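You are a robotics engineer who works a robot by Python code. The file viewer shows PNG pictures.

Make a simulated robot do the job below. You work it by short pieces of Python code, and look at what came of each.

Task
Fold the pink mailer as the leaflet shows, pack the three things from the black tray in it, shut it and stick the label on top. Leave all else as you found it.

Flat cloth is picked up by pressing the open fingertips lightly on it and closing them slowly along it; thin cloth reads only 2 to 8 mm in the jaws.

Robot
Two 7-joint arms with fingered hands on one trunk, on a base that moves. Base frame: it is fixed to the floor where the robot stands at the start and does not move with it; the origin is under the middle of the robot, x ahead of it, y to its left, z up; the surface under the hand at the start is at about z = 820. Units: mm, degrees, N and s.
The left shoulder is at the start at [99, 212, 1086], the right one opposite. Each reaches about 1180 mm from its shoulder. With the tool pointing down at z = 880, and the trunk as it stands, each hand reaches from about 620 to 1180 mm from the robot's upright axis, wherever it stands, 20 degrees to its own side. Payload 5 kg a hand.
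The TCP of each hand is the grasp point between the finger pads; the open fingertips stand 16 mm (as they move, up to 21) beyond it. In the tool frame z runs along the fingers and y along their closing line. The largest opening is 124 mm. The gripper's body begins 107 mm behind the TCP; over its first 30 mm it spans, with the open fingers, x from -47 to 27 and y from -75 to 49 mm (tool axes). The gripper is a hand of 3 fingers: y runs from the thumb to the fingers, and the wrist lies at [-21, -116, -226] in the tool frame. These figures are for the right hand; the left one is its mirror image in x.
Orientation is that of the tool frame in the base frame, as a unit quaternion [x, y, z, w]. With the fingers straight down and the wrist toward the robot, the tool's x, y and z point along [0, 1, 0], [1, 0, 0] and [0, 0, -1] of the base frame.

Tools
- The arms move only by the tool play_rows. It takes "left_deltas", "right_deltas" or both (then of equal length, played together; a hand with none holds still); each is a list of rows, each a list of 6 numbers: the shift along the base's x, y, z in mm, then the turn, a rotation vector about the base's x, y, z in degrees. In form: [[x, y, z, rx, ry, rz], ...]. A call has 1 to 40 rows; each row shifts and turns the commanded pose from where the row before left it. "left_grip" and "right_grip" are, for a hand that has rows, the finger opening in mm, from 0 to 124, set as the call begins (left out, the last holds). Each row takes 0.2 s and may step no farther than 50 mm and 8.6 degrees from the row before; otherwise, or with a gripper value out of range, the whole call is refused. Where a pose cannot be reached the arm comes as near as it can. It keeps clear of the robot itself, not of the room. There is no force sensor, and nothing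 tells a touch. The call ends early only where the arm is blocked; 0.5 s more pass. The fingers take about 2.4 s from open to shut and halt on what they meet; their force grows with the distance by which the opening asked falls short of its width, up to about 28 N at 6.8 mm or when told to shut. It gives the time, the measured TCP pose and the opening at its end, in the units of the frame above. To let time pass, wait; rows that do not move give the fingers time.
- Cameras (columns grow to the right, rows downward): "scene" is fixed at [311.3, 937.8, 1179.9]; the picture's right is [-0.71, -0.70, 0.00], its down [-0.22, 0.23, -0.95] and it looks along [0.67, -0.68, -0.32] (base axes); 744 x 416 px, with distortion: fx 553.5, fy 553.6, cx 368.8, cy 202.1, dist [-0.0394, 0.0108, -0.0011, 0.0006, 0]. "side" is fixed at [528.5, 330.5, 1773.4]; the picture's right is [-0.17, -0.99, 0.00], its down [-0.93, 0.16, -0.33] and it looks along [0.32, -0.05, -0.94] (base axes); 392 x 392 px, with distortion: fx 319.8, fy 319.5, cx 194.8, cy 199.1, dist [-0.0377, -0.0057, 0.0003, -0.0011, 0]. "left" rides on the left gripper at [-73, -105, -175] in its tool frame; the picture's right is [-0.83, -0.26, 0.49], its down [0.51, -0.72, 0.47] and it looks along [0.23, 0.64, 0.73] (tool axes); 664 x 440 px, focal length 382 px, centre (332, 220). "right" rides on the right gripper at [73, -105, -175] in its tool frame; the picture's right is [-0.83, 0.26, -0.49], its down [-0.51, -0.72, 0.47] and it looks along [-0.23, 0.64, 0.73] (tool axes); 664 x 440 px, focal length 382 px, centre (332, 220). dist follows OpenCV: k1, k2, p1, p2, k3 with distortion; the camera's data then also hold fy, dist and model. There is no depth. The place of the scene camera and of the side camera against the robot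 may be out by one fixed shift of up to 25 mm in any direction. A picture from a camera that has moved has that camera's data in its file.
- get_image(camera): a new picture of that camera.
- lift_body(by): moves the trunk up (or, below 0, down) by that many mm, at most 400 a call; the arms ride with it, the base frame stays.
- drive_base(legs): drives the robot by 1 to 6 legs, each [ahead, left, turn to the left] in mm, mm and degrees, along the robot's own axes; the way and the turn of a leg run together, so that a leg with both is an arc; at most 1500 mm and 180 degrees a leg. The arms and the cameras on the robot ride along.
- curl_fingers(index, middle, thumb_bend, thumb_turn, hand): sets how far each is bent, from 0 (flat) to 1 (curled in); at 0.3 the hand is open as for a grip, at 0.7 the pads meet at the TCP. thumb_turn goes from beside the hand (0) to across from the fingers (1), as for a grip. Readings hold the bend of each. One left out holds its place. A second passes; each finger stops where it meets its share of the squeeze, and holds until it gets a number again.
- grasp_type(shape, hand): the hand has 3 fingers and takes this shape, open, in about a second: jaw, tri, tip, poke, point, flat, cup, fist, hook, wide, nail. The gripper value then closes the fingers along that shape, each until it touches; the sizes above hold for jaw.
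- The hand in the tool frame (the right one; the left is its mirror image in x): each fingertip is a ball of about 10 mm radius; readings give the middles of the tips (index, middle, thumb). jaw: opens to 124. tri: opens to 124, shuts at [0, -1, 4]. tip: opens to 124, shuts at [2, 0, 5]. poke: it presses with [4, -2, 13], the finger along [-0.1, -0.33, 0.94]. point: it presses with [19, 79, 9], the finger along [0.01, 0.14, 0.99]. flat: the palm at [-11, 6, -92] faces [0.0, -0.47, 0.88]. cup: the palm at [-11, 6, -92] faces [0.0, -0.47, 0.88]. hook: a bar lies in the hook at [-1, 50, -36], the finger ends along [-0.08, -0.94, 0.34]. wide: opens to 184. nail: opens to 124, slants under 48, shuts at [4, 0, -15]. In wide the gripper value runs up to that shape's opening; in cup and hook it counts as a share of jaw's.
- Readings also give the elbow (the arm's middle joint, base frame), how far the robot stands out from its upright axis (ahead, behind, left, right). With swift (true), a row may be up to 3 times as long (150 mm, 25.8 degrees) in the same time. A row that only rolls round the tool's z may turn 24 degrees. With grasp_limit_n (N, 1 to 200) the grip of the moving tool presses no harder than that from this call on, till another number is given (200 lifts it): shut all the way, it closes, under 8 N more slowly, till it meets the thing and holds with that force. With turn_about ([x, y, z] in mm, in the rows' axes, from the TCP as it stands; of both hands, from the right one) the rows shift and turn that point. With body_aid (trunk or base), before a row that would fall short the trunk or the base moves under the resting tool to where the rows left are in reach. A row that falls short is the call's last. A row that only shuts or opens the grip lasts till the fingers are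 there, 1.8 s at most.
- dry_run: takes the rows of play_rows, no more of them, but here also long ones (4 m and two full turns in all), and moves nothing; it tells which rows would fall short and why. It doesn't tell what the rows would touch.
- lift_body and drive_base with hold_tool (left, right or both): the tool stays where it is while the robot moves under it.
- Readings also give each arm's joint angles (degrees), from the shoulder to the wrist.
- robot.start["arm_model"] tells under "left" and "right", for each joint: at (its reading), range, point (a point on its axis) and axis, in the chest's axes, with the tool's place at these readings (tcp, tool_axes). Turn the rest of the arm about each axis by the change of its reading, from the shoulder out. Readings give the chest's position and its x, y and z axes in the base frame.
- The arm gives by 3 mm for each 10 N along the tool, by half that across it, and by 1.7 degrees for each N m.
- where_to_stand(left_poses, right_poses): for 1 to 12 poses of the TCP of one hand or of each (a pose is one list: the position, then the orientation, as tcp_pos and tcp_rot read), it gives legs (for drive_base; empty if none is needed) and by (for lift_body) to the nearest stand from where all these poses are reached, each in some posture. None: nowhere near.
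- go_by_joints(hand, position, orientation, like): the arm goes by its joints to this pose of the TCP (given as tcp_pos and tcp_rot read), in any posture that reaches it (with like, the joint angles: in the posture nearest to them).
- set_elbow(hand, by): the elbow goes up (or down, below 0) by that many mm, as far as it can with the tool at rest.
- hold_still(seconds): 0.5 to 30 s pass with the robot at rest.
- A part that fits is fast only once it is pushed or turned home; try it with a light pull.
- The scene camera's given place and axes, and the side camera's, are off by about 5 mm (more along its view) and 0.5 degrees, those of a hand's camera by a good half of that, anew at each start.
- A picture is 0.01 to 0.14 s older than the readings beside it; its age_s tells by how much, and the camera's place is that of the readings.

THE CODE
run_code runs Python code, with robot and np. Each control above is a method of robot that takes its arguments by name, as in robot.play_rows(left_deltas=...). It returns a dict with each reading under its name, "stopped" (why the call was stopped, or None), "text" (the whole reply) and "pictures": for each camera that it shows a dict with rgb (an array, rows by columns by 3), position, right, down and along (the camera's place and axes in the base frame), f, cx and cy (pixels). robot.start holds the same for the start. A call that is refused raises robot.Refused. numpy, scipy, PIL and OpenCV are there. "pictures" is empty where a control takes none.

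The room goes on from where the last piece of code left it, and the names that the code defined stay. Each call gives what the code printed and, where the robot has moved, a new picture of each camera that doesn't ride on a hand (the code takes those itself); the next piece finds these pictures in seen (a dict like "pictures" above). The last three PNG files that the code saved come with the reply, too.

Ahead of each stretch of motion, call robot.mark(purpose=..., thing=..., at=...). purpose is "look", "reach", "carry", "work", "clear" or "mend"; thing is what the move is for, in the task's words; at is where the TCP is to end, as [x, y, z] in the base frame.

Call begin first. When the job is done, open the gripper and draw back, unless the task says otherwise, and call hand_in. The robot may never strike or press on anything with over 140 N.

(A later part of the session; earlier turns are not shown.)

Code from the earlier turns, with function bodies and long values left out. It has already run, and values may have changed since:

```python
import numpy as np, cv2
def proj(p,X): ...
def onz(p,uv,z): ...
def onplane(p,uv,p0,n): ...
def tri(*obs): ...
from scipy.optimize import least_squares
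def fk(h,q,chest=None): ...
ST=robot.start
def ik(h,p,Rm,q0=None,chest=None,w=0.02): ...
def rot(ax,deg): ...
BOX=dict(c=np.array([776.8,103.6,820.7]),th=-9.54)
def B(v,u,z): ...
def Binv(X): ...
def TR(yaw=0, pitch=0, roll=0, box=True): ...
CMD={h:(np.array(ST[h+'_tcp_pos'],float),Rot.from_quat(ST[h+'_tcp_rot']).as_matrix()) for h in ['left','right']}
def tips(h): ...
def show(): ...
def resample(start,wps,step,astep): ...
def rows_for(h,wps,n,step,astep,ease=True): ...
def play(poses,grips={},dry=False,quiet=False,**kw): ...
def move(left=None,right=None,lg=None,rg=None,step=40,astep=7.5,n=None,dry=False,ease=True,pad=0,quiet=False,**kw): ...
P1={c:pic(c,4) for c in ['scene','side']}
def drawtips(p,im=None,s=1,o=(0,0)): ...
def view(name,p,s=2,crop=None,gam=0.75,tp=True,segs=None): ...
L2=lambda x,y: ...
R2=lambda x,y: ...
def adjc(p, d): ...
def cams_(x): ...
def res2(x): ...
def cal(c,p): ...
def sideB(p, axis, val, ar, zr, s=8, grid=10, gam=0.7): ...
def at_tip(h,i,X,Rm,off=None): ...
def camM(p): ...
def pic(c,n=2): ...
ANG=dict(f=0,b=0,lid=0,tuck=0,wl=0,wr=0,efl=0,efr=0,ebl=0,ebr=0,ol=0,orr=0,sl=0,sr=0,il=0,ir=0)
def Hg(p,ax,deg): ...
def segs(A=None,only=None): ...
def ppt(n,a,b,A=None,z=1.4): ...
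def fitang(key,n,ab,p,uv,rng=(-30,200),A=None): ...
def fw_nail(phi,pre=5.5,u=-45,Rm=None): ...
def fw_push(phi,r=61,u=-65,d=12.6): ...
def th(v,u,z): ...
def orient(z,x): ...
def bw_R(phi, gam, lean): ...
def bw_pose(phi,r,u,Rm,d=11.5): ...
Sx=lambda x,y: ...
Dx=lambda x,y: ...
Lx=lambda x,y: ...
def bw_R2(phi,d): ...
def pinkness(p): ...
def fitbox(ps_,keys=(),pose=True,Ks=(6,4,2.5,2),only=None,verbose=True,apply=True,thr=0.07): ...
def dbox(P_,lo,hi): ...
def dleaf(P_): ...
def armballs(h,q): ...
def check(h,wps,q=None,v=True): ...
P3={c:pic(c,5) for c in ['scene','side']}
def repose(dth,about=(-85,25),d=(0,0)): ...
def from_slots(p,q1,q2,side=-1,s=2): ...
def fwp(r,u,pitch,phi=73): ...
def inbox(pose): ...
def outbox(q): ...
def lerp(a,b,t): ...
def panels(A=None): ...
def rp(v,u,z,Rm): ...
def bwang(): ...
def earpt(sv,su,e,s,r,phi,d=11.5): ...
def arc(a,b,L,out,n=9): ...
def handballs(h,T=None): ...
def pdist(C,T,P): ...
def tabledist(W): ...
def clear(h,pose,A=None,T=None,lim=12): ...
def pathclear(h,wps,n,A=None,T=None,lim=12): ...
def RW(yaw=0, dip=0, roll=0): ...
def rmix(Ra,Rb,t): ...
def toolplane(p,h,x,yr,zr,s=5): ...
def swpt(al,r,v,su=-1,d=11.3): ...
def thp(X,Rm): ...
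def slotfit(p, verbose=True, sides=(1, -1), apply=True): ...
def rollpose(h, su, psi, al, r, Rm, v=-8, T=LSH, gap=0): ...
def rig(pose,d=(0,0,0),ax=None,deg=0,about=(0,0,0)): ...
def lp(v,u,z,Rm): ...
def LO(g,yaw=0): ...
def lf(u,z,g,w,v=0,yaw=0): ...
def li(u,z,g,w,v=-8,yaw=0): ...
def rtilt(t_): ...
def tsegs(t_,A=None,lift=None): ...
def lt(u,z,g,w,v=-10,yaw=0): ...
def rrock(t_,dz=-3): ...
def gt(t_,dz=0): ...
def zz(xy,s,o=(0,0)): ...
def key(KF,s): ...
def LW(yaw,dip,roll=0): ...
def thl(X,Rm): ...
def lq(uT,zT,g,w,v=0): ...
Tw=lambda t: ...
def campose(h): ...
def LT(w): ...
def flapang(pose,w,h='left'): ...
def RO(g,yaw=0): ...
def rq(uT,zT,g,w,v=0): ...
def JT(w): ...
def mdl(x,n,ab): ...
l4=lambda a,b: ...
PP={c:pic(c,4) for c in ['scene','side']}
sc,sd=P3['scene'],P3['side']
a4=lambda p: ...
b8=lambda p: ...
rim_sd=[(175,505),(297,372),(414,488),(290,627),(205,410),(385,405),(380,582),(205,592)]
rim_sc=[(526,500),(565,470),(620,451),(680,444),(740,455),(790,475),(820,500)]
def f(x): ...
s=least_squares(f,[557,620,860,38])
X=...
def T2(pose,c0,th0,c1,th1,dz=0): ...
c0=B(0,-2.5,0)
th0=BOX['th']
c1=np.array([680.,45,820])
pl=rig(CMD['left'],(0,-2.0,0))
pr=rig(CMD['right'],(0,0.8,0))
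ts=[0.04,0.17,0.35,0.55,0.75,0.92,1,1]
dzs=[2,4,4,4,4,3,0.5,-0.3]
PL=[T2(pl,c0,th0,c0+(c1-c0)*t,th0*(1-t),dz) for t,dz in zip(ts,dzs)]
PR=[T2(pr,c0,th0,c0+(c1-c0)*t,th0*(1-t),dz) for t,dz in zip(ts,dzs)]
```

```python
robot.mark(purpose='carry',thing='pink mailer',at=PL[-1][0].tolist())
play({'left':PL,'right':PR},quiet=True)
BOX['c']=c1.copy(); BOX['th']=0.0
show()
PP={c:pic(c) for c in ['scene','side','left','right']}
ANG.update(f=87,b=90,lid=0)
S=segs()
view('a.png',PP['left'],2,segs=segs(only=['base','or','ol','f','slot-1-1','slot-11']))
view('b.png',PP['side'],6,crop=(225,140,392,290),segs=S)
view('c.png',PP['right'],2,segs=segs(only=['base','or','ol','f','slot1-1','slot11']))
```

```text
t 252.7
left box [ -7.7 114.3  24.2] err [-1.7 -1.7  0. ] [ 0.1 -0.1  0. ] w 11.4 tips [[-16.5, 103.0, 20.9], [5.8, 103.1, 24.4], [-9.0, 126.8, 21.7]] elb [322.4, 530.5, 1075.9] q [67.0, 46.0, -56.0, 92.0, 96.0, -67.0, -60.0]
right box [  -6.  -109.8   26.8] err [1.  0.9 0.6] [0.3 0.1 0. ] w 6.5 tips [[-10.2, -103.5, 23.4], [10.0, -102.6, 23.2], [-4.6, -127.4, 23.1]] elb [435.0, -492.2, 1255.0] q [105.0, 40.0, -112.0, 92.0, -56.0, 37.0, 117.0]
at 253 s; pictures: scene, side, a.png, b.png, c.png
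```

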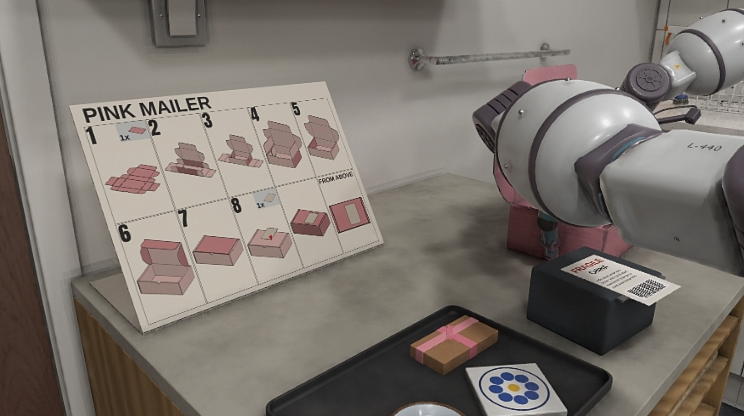

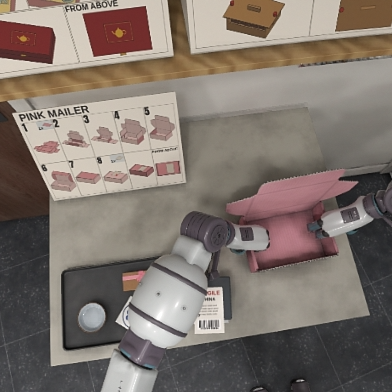

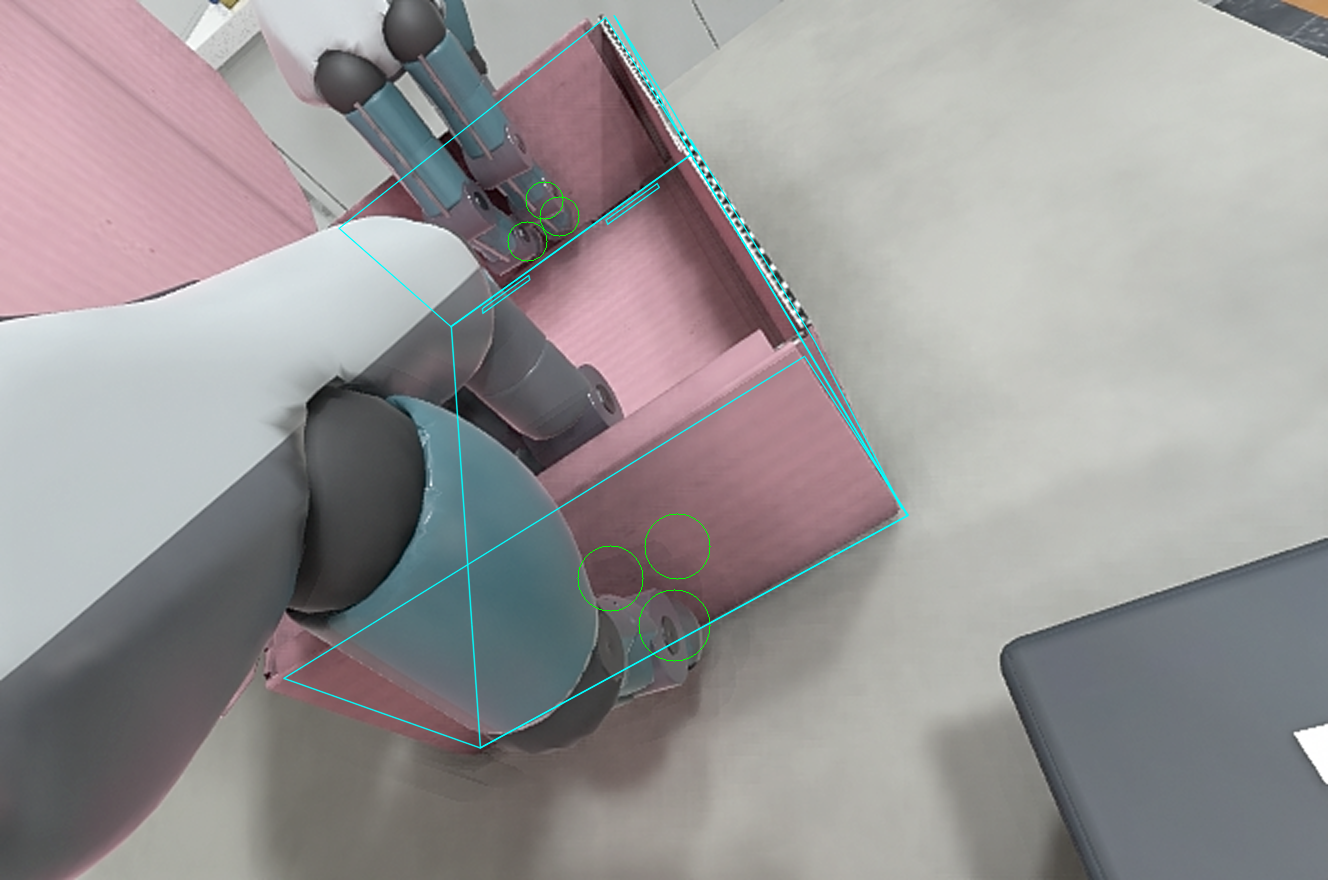

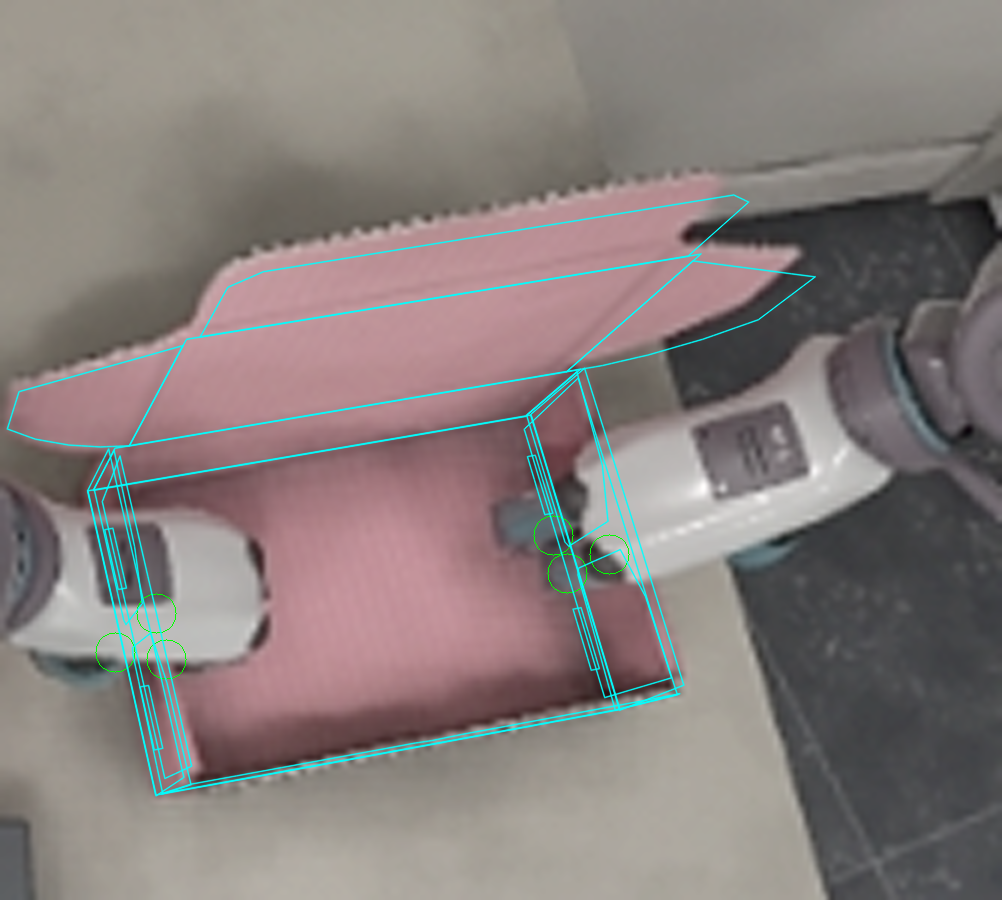

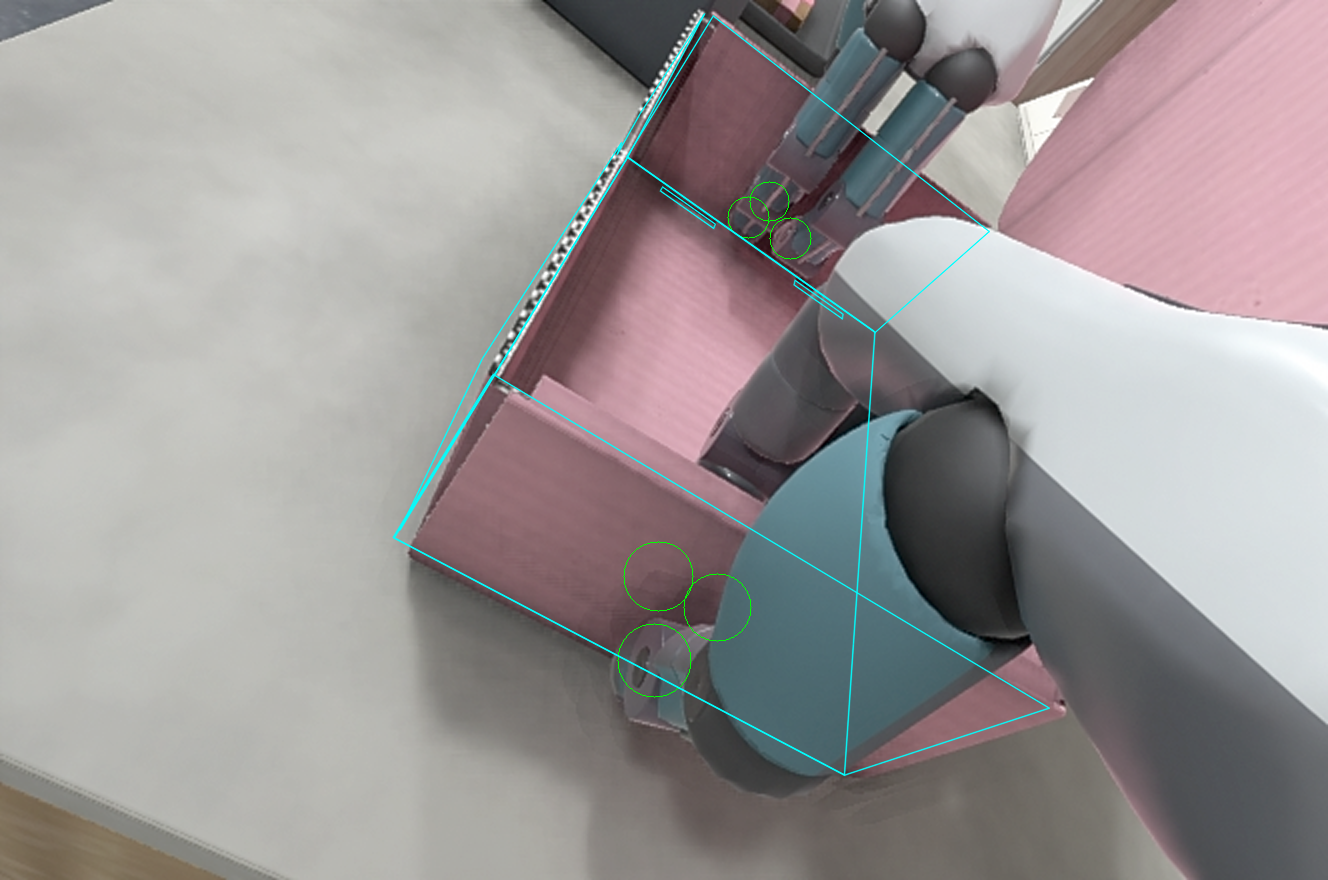

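```python
def TW(yaw=0,pitch=0,roll=0): return TR(yaw,pitch,roll,box=False)
TILE=np.array([540.3,509.0,824.4]); tyaw=-39.4
upL=[rig(CMD['left'],(0,-0.5,0.5)),rig(CMD['left'],(0,-1,14)),rig(CMD['left'],(0,0,48)),rig(CMD['left'],(0,4,86))]
upR=[rig(CMD['right'],(0,-1,0.5)),rig(CMD['right'],(0,-1,14)),rig(CMD['right'],(0,-2,48)),rig(CMD['right'],(0,-6,86))]
wl=[(np.array([650,215,965.]),rmix(CMD['left'][1],TW(tyaw),.15)),(np.array([575,420,965.]),rmix(CMD['left'][1],TW(tyaw),.75)),(TILE+[0,0,75],TW(tyaw))]
wr=[(B(-12,-160,150),rmix(CMD['right'][1],TR(0,0,35),.2)),(B(10,-245,190),rmix(CMD['right'][1],TR(0,0,35),.7)),(B(40,-235,190),TR(0,0,35))]
check('left',upL[-1:]+wl+[(TILE+[0,0,15],TW(tyaw))]); check('right',upR[-1:]+wr)
r=move(left=upL+wl,right=upR+wr,n=22,dry=True)
```

```text
[ -6. 120. 110.] [ 72.  48. -54.  96.  98. -72. -55.] err 0.0 elb [ 332.  547. 1108.] {}
[-30. 170. 145.] [ 70.  56. -52. 103.  99. -69. -48.] err 0.0 elb [ 289.  592. 1136.] {}
[-105.  375.  145.] [ 63.  85. -55. 112. 104. -47. -36.] err 0.0 elb [ 113.  686. 1270.] {}
[-140.  464.   79.] [ 57.  92. -62. 109. 107. -33. -37.] err 0.0 elb [  72.  691. 1308.] {}
[-140.  464.   19.] [ 55.  89. -64. 105. 106. -29. -40.] err 0.0 elb [  88.  689. 1281.] {}
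[  -7. -117.  112.] [ 112.   43. -112.   97.  -56.   41.  123.] err 0.0 elb [ 423. -515. 1305.] {}
[ -12. -160.  150.] [ 116.   51. -114.  102.  -54.   35.  136.] err 0.0 elb [ 377. -564. 1325.] {}
[  10. -245.  190.] [ 137.   57. -140.  108.  -46.   13.  170.] err 0.0 elb [ 312. -603. 1405.] {}
[  40. -235.  190.] [ 141.   52. -147.  111.   44.   -9.  109.] err 0.1 elb [ 333. -578. 1436.] {}
every row is in reach
left fingertips at the last pose, as now bent (base frame): [[543.0, 494.0, 895.0], [557.0, 512.0, 898.0], [529.0, 516.0, 897.0]]
right fingertips at the last pose, as now bent (base frame): [[728.0, -186.0, 1010.0], [729.0, -202.0, 998.0], [705.0, -190.0, 1008.0]]
at 253 s; pictures: scene, side
```

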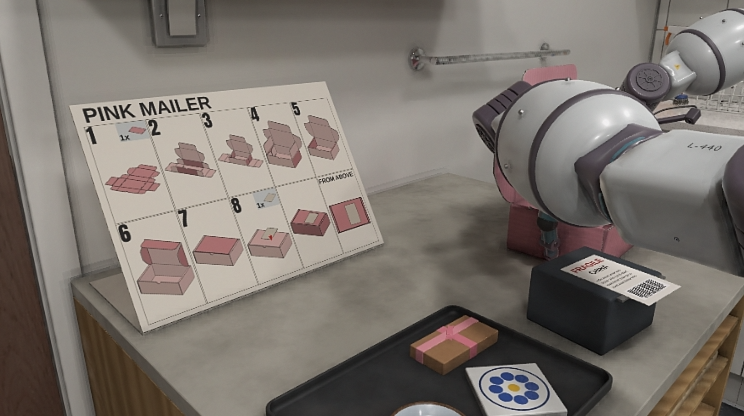

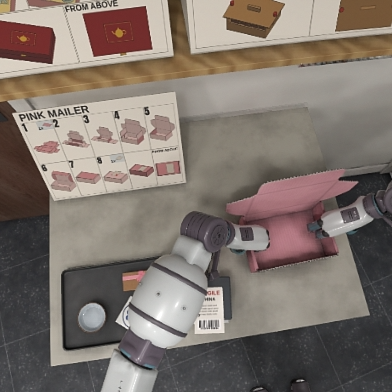

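```python
mid=(B(-20,-200,150),rmix(CMD['right'][1],TR(0,0,35),.1))
q0,e,_=ik('right',*mid); print(q0.round(),e)
for tgt in [(B(40,-235,190),TR(0,0,35)),(B(20,-260,190),TR(0,0,35))]:
    q1,e,pts=ik('right',*tgt,q0=[55,35,-45,110,40,-80,50]); print(q1.round(),e,pts[3].round())
    for t in np.linspace(0,1,11):
        p_,R_,pts=fk('right',q0+(q1-q0)*t); print(round(t,1),Binv(p_).round(),R_[:,2].round(2),clear('right',(p_,R_),None,JT(80),lim=25))
```

```text
[ 115.   54. -111.  101.  -53.   43.  125.] 0.0019335525992981934
[ 49.  45. -23. 111.  59. -65.  46.] 0.004412965478905918 [ 247. -543. 1020.]
0.0 [ -20. -200.  150.] [-0.04  0.11 -0.99] {}
0.1 [   4. -120.  197.] [ 0.06  0.38 -0.92] {}
0.2 [ 35. -70. 251.] [ 0.17  0.57 -0.8 ] {'tuck': ('md7', 3)}
0.3 [ 70. -51. 299.] [ 0.3   0.68 -0.67] {'tuck': ('th8', 13)}
0.4 [106. -58. 332.] [ 0.41  0.7  -0.58] {'tuck': ('th7', -9)}
0.5 [136. -84. 342.] [ 0.5   0.67 -0.56] {'tuck': ('th7', 12)}
0.6 [ 154. -119.  330.] [ 0.52  0.61 -0.59] {}
0.7 [ 155. -156.  300.] [ 0.48  0.57 -0.66] {}
0.8 [ 136. -188.  260.] [ 0.37  0.55 -0.75] {}
0.9 [  96. -214.  221.] [ 0.2   0.56 -0.81] {}
1.0 [  40. -235.  190.] [ 0.    0.57 -0.82] {}
[ 46.  48. -20. 113.  62. -64.  45.] 0.005315776624147922 [ 221. -562. 1026.]
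0.0 [ -20. -200.  150.] [-0.04  0.11 -0.99] {}
0.1 [   2. -121.  197.] [ 0.06  0.38 -0.92] {}
0.2 [ 31. -73. 251.] [ 0.17  0.58 -0.8 ] {'tuck': ('md7', 6)}
0.3 [ 65. -57. 298.] [ 0.29  0.68 -0.67] {'tuck': ('th8', 18)}
0.4 [100. -68. 330.] [ 0.41  0.7  -0.58] {'tuck': ('th8', -10)}
0.5 [129. -98. 339.] [ 0.49  0.67 -0.55] {'tuck': ('th7', 11)}
0.6 [ 145. -136.  325.] [ 0.52  0.62 -0.59] {}
0.7 [ 143. -176.  295.] [ 0.48  0.57 -0.67] {}
0.8 [ 121. -210.  256.] [ 0.37  0.55 -0.75] {}
0.9 [  79. -238.  218.] [ 0.2   0.56 -0.81] {}
1.0 [  20. -260.  190.] [ 0.    0.57 -0.82] {}
at 253 s; pictures: none, as the robot has not moved
```

```python
RWT=TR(0,0,35)
wr=[(B(-12,-165,140),RO(64)),(B(-10,-225,165),rmix(RO(52),RWT,.3)),(B(15,-250,185),rmix(RO(52),RWT,.7)),(B(35,-240,190),RWT)]
ps=rows_for('right',upR[-1:]+wr,22,40,7.5); q=ST['right_joint angles']
for k,p_ in enumerate(ps):
    q,e,pts=ik('right',*p_,q); 
    if k%2: print(k,Binv(p_[0]).round(),q.round(),pts[3].round(),clear('right',p_,None,JT(80),lim=15))
```

```text
1 [  -7. -114.   80.] [ 110.   42. -112.   96.  -56.   39.  121.] [ 428. -509. 1288.] {}
3 [  -8. -130.  120.] [ 108.   47. -107.   97.  -50.   41.  115.] [ 400. -540. 1282.] {}
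5 [ -11. -157.  136.] [ 99.  53. -97.  96. -37.  45.  99.] [ 359. -574. 1240.] {}
7 [ -11. -183.  148.] [ 95.  58. -93.  96. -29.  43.  98.] [ 326. -597. 1228.] {}
9 [ -11. -209.  158.] [ 92.  62. -92.  98. -23.  38. 101.] [ 294. -618. 1227.] {}
11 [  -7. -228.  168.] [ 93.  65. -93. 101. -20.  31. 108.] [ 271. -632. 1235.] {}
13 [   2. -237.  175.] [ 100.   67. -100.  104.  -24.   23.  123.] [ 266. -638. 1260.] {}
15 [  11. -246.  182.] [ 113.   67. -115.  107.  -29.   14.  140.] [ 270. -639. 1302.] {}
17 [  20. -248.  186.] [ 131.   62. -136.  109.  -27.    5.  154.] [ 293. -621. 1370.] {}
19 [  29. -243.  188.] [ 140.   55. -147.  111.   33.   -4.  111.] [ 318. -593. 1423.] {}
21 [  35. -240.  190.] [ 141.   53. -147.  112.   46.  -10.  107.] [ 326. -584. 1434.] {}
at 253 s; pictures: none, as the robot has not moved
```

```python
def sim(h,wps,n,q=None,v=False):
    ps=rows_for(h,wps,n,40,7.5); q=np.array(ST[h+'_joint angles'] if q is None else q,float); zs=[]; mx=0
    for k,p_ in enumerate(ps):
        q1,e,pts=ik(h,*p_,q); mx=max(mx,abs(q1-q).max()); q=q1; zs.append(pts[3][2])
        if v: print(k,Binv(p_[0]).round(),q.round(),pts[3].round(),round(e,1))
    return q.round(),pts[3].round(),round(mx)
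for g1,g2,yw in [(45,35,0),(40,25,0),(35,15,0),(45,35,-15),(40,25,-15),(35,15,-15),(45,35,15),(35,20,15)]:
    Y=rot([0,0,1],yw)
    wr=[(B(-12,-165,140),RO(64)),(B(-15,-225,160),Y@rmix(RO(g1),TR(0,0,90-g1),.2)),(B(-5,-250,175),Y@rmix(RO(g2),TR(0,0,90-g2),.75)),(B(35,-240,190),RWT)]
    print(g1,g2,yw,sim('right',upR[-1:]+wr,30),round(resample(CMD['right'],upR[-1:]+wr,40,7.5)[1][-1]))
```

```text
45 35 0 (array([ 141.,   53., -147.,  112.,   46.,  -10.,  107.]), array([ 326., -584., 1434.]), 35) 19
40 25 0 (array([ 141.,   53., -147.,  112.,   46.,  -10.,  107.]), array([ 326., -584., 1434.]), 27) 21
35 15 0 (array([ 141.,   53., -147.,  112.,   46.,  -10.,  107.]), array([ 326., -584., 1434.]), 20) 23
45 35 -15 (array([ 111.,   65., -107.,  112.,   68.,  -27.,   71.]), array([ 284., -631., 1300.]), 16) 20
40 25 -15 (array([ 95.,  66., -87., 112.,  68., -34.,  66.]), array([ 272., -634., 1248.]), 14) 22
35 15 -15 (array([ 93.,  66., -84., 112.,  68., -35.,  65.]), array([ 270., -633., 1240.]), 12) 24
45 35 15 (array([ 140.,   54., -145.,  112.,   50.,  -11.,  102.]), array([ 323., -589., 1426.]), 70) 20
35 20 15 (array([ 141.,   53., -147.,  112.,   46.,  -10.,  107.]), array([ 326., -584., 1434.]), 52) 23
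at 253 s; pictures: none, as the robot has not moved
```

```python
for g1,g2,y1,y2 in [(50,45,-30,-30),(45,35,-25,-25),(45,35,-35,-35),(40,30,-20,-35),(40,35,-35,-20),(50,50,-45,-40),(55,55,-40,-40)]:
    wr=[(B(-12,-165,140),rot([0,0,1],y1/2)@RO(66)),(B(-15,-225,160),rot([0,0,1],y1)@rmix(RO(g1),TR(0,0,90-g1),.2)),(B(-5,-250,175),rot([0,0,1],y2)@rmix(RO(g2),TR(0,0,90-g2),.75)),(B(35,-240,190),RWT)]
    print(g1,g2,y1,y2,sim('right',upR[-1:]+wr,30),round(resample(CMD['right'],upR[-1:]+wr,40,7.5)[1][-1]))
```

```text
50 45 -30 -30 (array([ 106.,   66., -100.,  112.,   68.,  -30.,   69.]), array([ 280., -633., 1283.]), 16) 20
45 35 -25 -25 (array([ 81.,  65., -70., 112.,  67., -40.,  62.]), array([ 263., -630., 1203.]), 15) 20
45 35 -35 -35 (array([ 82.,  65., -70., 112.,  67., -40.,  62.]), array([ 263., -630., 1204.]), 15) 22
40 30 -20 -35 (array([ 59.,  57., -41., 112.,  64., -53.,  54.]), array([ 248., -601., 1107.]), 10) 23
40 35 -35 -20 (array([ 94.,  66., -85., 112.,  68., -35.,  65.]), array([ 271., -633., 1244.]), 16) 20
50 50 -45 -40 (array([ 139.,   55., -144.,  112.,   52.,  -11.,   99.]), array([ 321., -591., 1422.]), 12) 21
55 55 -40 -40 (array([ 141.,   53., -147.,  112.,   46.,  -10.,  107.]), array([ 326., -584., 1434.]), 9) 21
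at 253 s; pictures: none, as the robot has not moved
```

```python
g1,g2,y1,y2=40,30,-20,-35
wr=[(B(-12,-165,140),rot([0,0,1],y1/2)@RO(66)),(B(-15,-225,160),rot([0,0,1],y1)@rmix(RO(g1),TR(0,0,90-g1),.2)),(B(-5,-250,175),rot([0,0,1],y2)@rmix(RO(g2),TR(0,0,90-g2),.75)),(B(35,-240,190),RWT)]
for k,p_ in enumerate(rows_for('right',upR[-1:]+wr,30,40,7.5)):
    c=clear('right',p_,None,JT(80),lim=15)
    if c and k>2: print(k,c)
robot.mark(purpose='clear',thing='side walls of the pink mailer',at=upL[-1][0].tolist())
play({'left':upL[:1]+[rig(upL[0],(0,0,1))]+upL[1:],'right':upR[:1]+[rig(upR[0],(0,0,1))]+upR[1:]},{'left':44,'right':44})
PP={c:pic(c,1) for c in ['left','right']}
view('a.png',PP['left'],2,tp=False); view('c.png',PP['right'],2,tp=False)
```

```text
t 254.8
left box [ -7.4 119.4 110.3] err [-1.4 -0.6  0.1] [ 0.1 -0.1  0. ] w 45.3 tips [[-16.1, 88.1, 107.4], [7.1, 86.7, 108.8], [-7.0, 151.9, 104.5]] elb [331.0, 544.2, 1108.7] q [71.0, 48.0, -54.0, 97.0, 98.0, -71.0, -54.0]
right box [  -6.  -118.   111.1] err [ 1.  -1.3 -1.1] [ 0.2  0.1 -0.1] w 43.6 tips [[-14.3, -87.0, 108.7], [9.4, -86.5, 108.1], [-5.6, -150.2, 105.4]] elb [424.3, -514.7, 1304.6] q [112.0, 43.0, -111.0, 97.0, -56.0, 41.0, 122.0]
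at 255 s; pictures: scene, side, a.png, c.png
```

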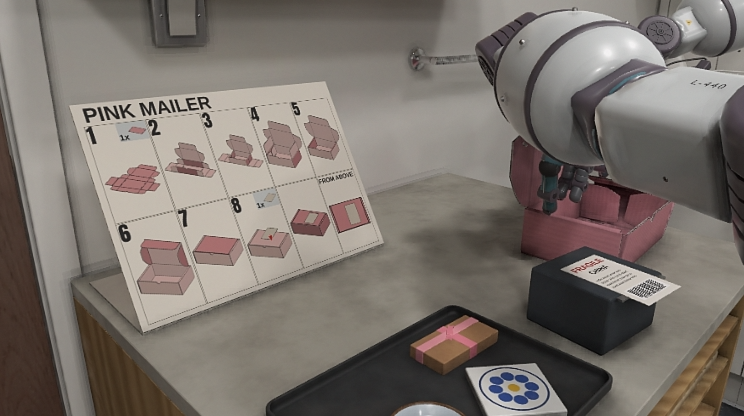

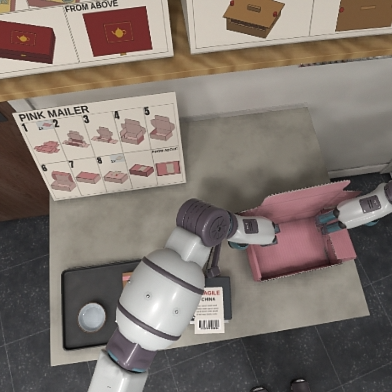

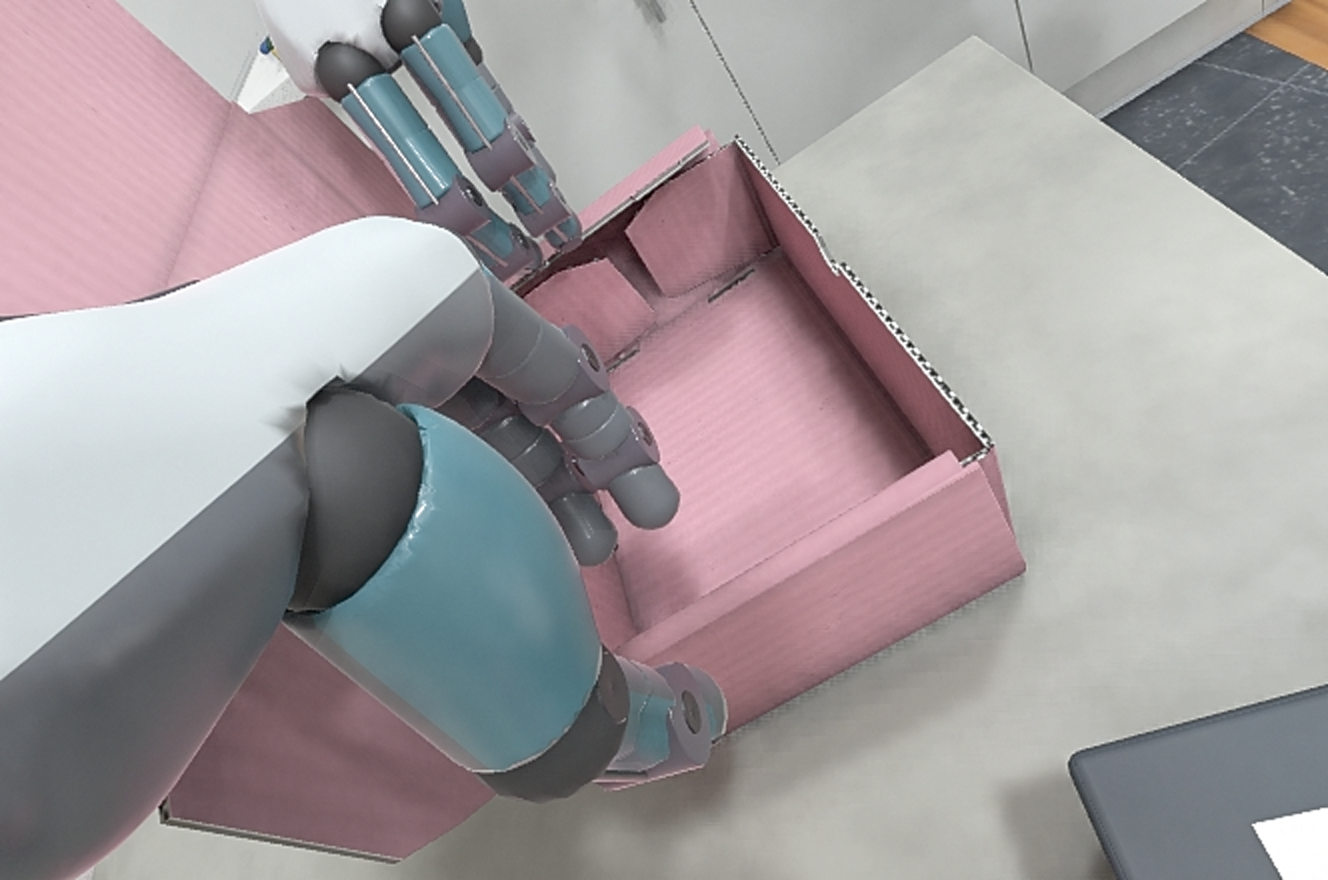

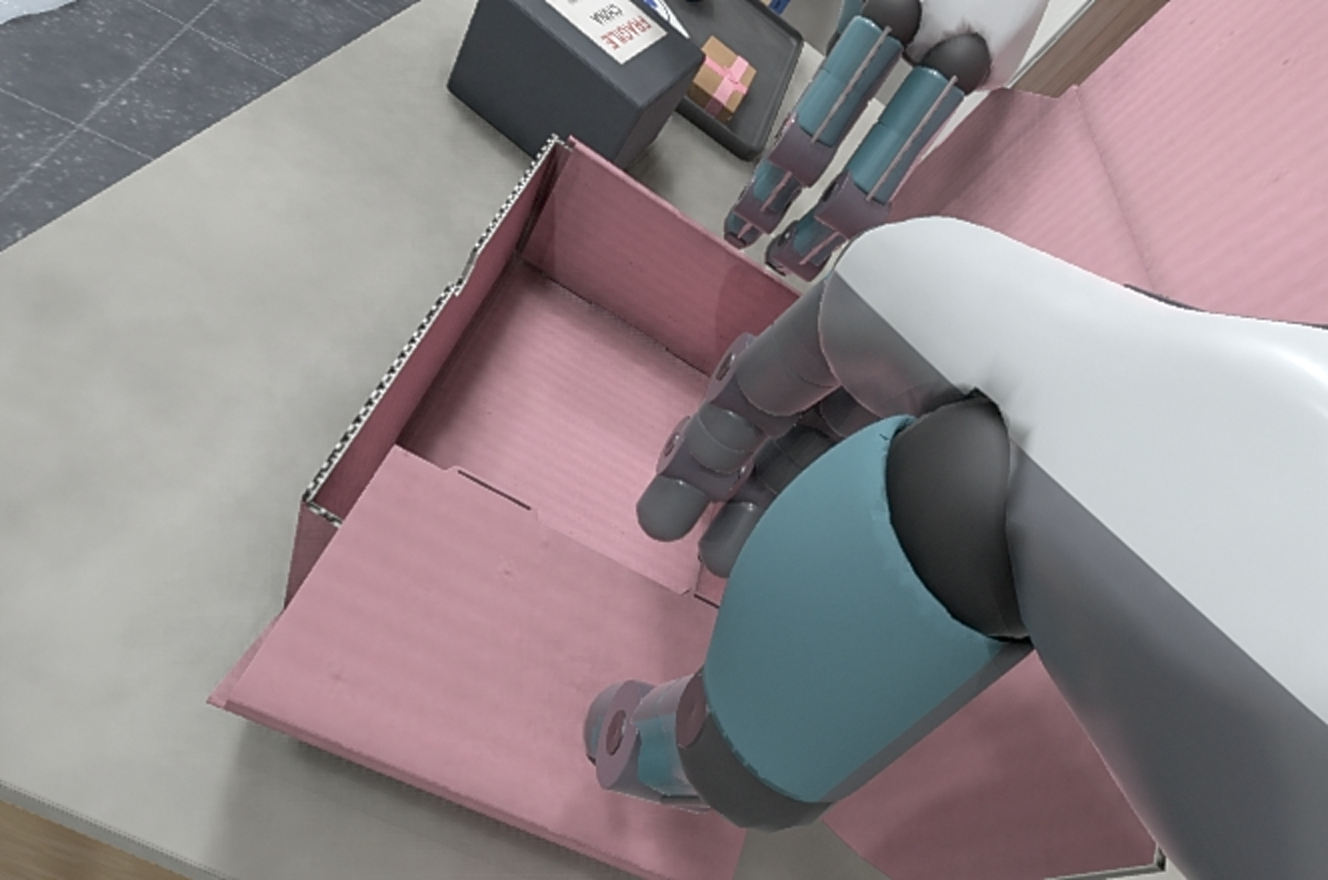

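```python
PP={c:pic(c,3) for c in ['scene','side','left','right']}
view('a.png',PP['scene'],5,crop=(470,20,720,280),tp=True)
view('b.png',PP['side'],6,crop=(215,150,392,300),segs=segs(only=['base']))
view('c.png',PP['right'],5,crop=(220,50,440,230),tp=False)
```

```text
at 255 s; pictures: a.png, b.png, c.png
```

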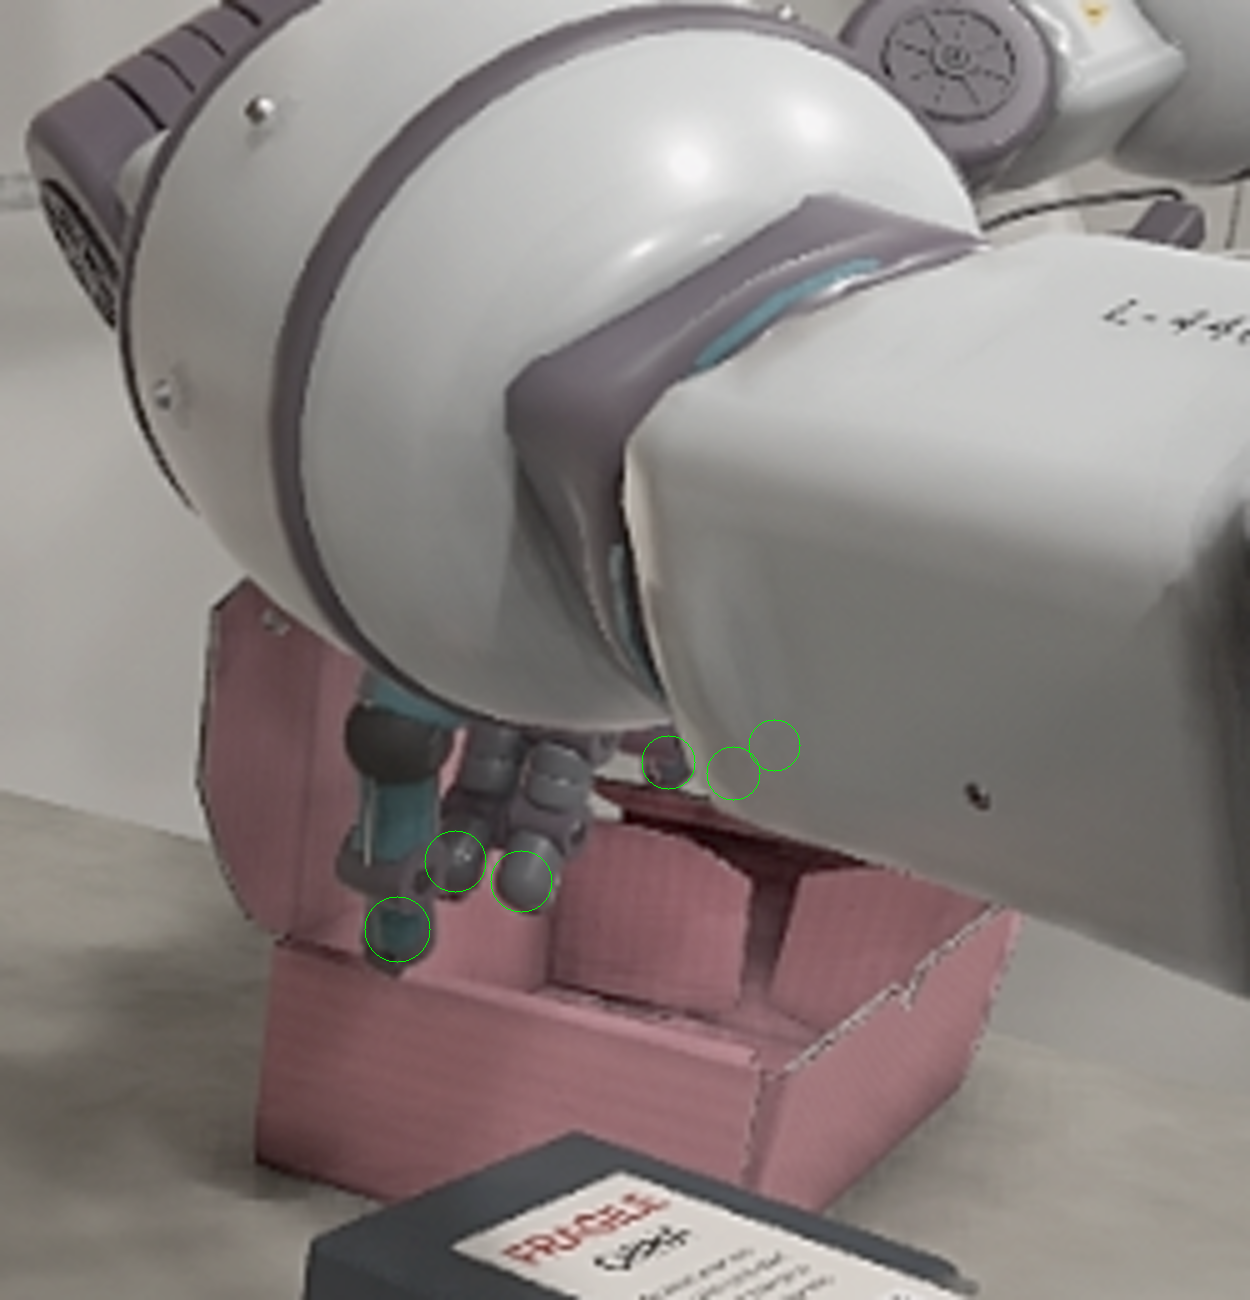

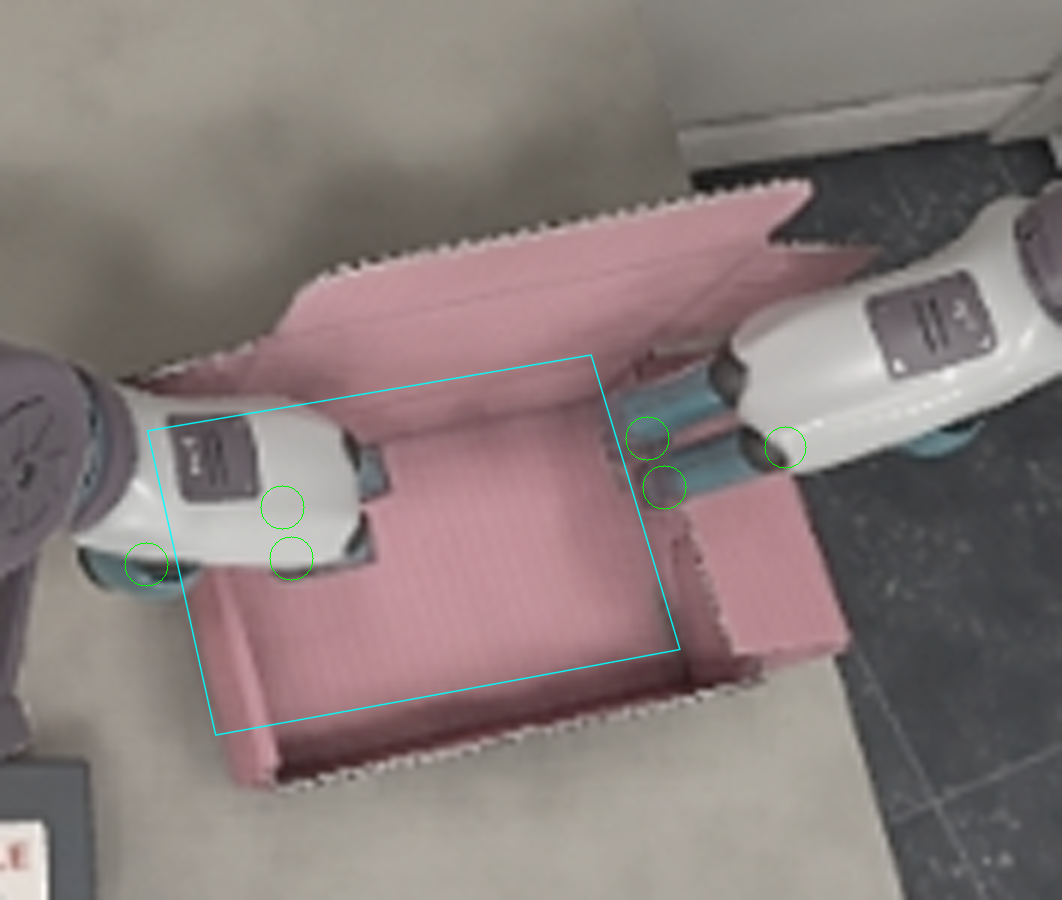

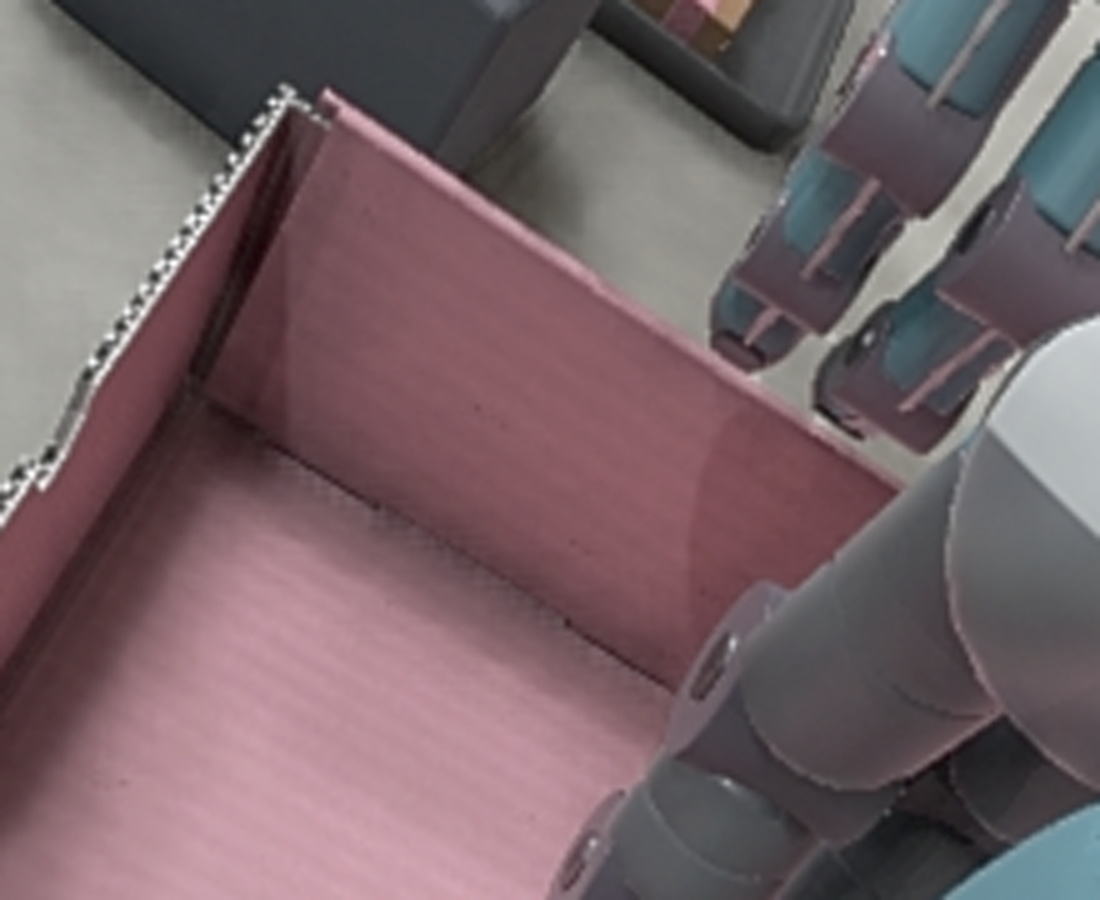

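```python
L_,R_p=PP['left'],PP['right']
obs=[(L_,(1025,571),'base',(-78,119.5)),(L_,(996,447),'f',(-153.2,116)),(L_,(737,137),'f',(-153.2,-116)),(L_,(753,268),'base',(-56.5,-112.6)),(L_,(709,299),'base',(-25,-112.6)),(L_,(637,349),'base',(25,-112.6)),(L_,(706,143),'ir',(-71,-274.6)),(L_,(975,466),'ol',(-78.3,194.7)),
     (R_p,(305,497),'f',(-153.2,-116)),(R_p,(555,135),'f',(-153.2,116)),(R_p,(397,446),'ir',(-71,-274.6)),(R_p,(207,700),'or',(-78.3,-194.7)),(R_p,(572,137),'ol',(-78.3,194.7)),(R_p,(516,252),'base',(-77,112))]
def mdl(x,n,ab):
    A={'orr':x[3],'sr':x[4]/2,'ir':x[4]/2,'f':x[5],'ol':x[6]}; X=ppt(n,*ab,A,z=0.8)
    return B(*(rot([0,0,1],x[2])@X+[x[0],x[1],0]))
f=lambda x:np.concatenate([proj(p,mdl(x,n,ab))-zz(uv,2) for p,uv,n,ab in obs])
s=least_squares(f,[-20,0,0,55,96,86,90]); print(s.x.round(1),s.fun.round(1))
x=s.x; BOX['c']=B(x[0],x[1],0); BOX['th']+=x[2]; ANG.update(orr=x[3],sr=x[4]/2,ir=x[4]/2,f=x[5],ol=x[6],b=88,efr=82,ebr=84)
show()
S=segs()
view('a.png',PP['left'],2,segs=S); view('c.png',PP['right'],2,segs=S); view('b.png',PP['side'],6,crop=(215,150,392,300),segs=S)
```

```text
[-21.2  -3.9   1.3  49.  108.9  84.3  89.7] [-0.  -1.  -0.9 -1.9  1.8 -2.3  2.3  0.7  1.5  0.7  2.7 -0.6  2.8 -1.5  0.9 -0.9  1.1 -1.3  2.4 -0.4  2.2 -0.   1.5  2.1  2.2  0.8 -0.7  1.8]
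t 254.8
left box [ 16.6 122.9 110.3] err [-1.4 -0.6  0.1] [ 0.1 -0.1  0. ] w 45.3 tips [[7.2, 91.9, 107.4], [30.4, 89.9, 108.8], [17.8, 155.4, 104.5]] elb [331.0, 544.2, 1108.7] q [71.0, 48.0, -54.0, 97.0, 98.0, -71.0, -54.0]
right box [  12.6 -114.4  111.1] err [ 1.  -1.3 -1.1] [ 0.2  0.1 -0.1] w 43.6 tips [[4.9, -83.2, 108.7], [28.7, -83.3, 108.1], [12.3, -146.7, 105.4]] elb [424.3, -514.7, 1304.6] q [112.0, 43.0, -111.0, 97.0, -56.0, 41.0, 122.0]
at 255 s; pictures: a.png, c.png, b.png
```

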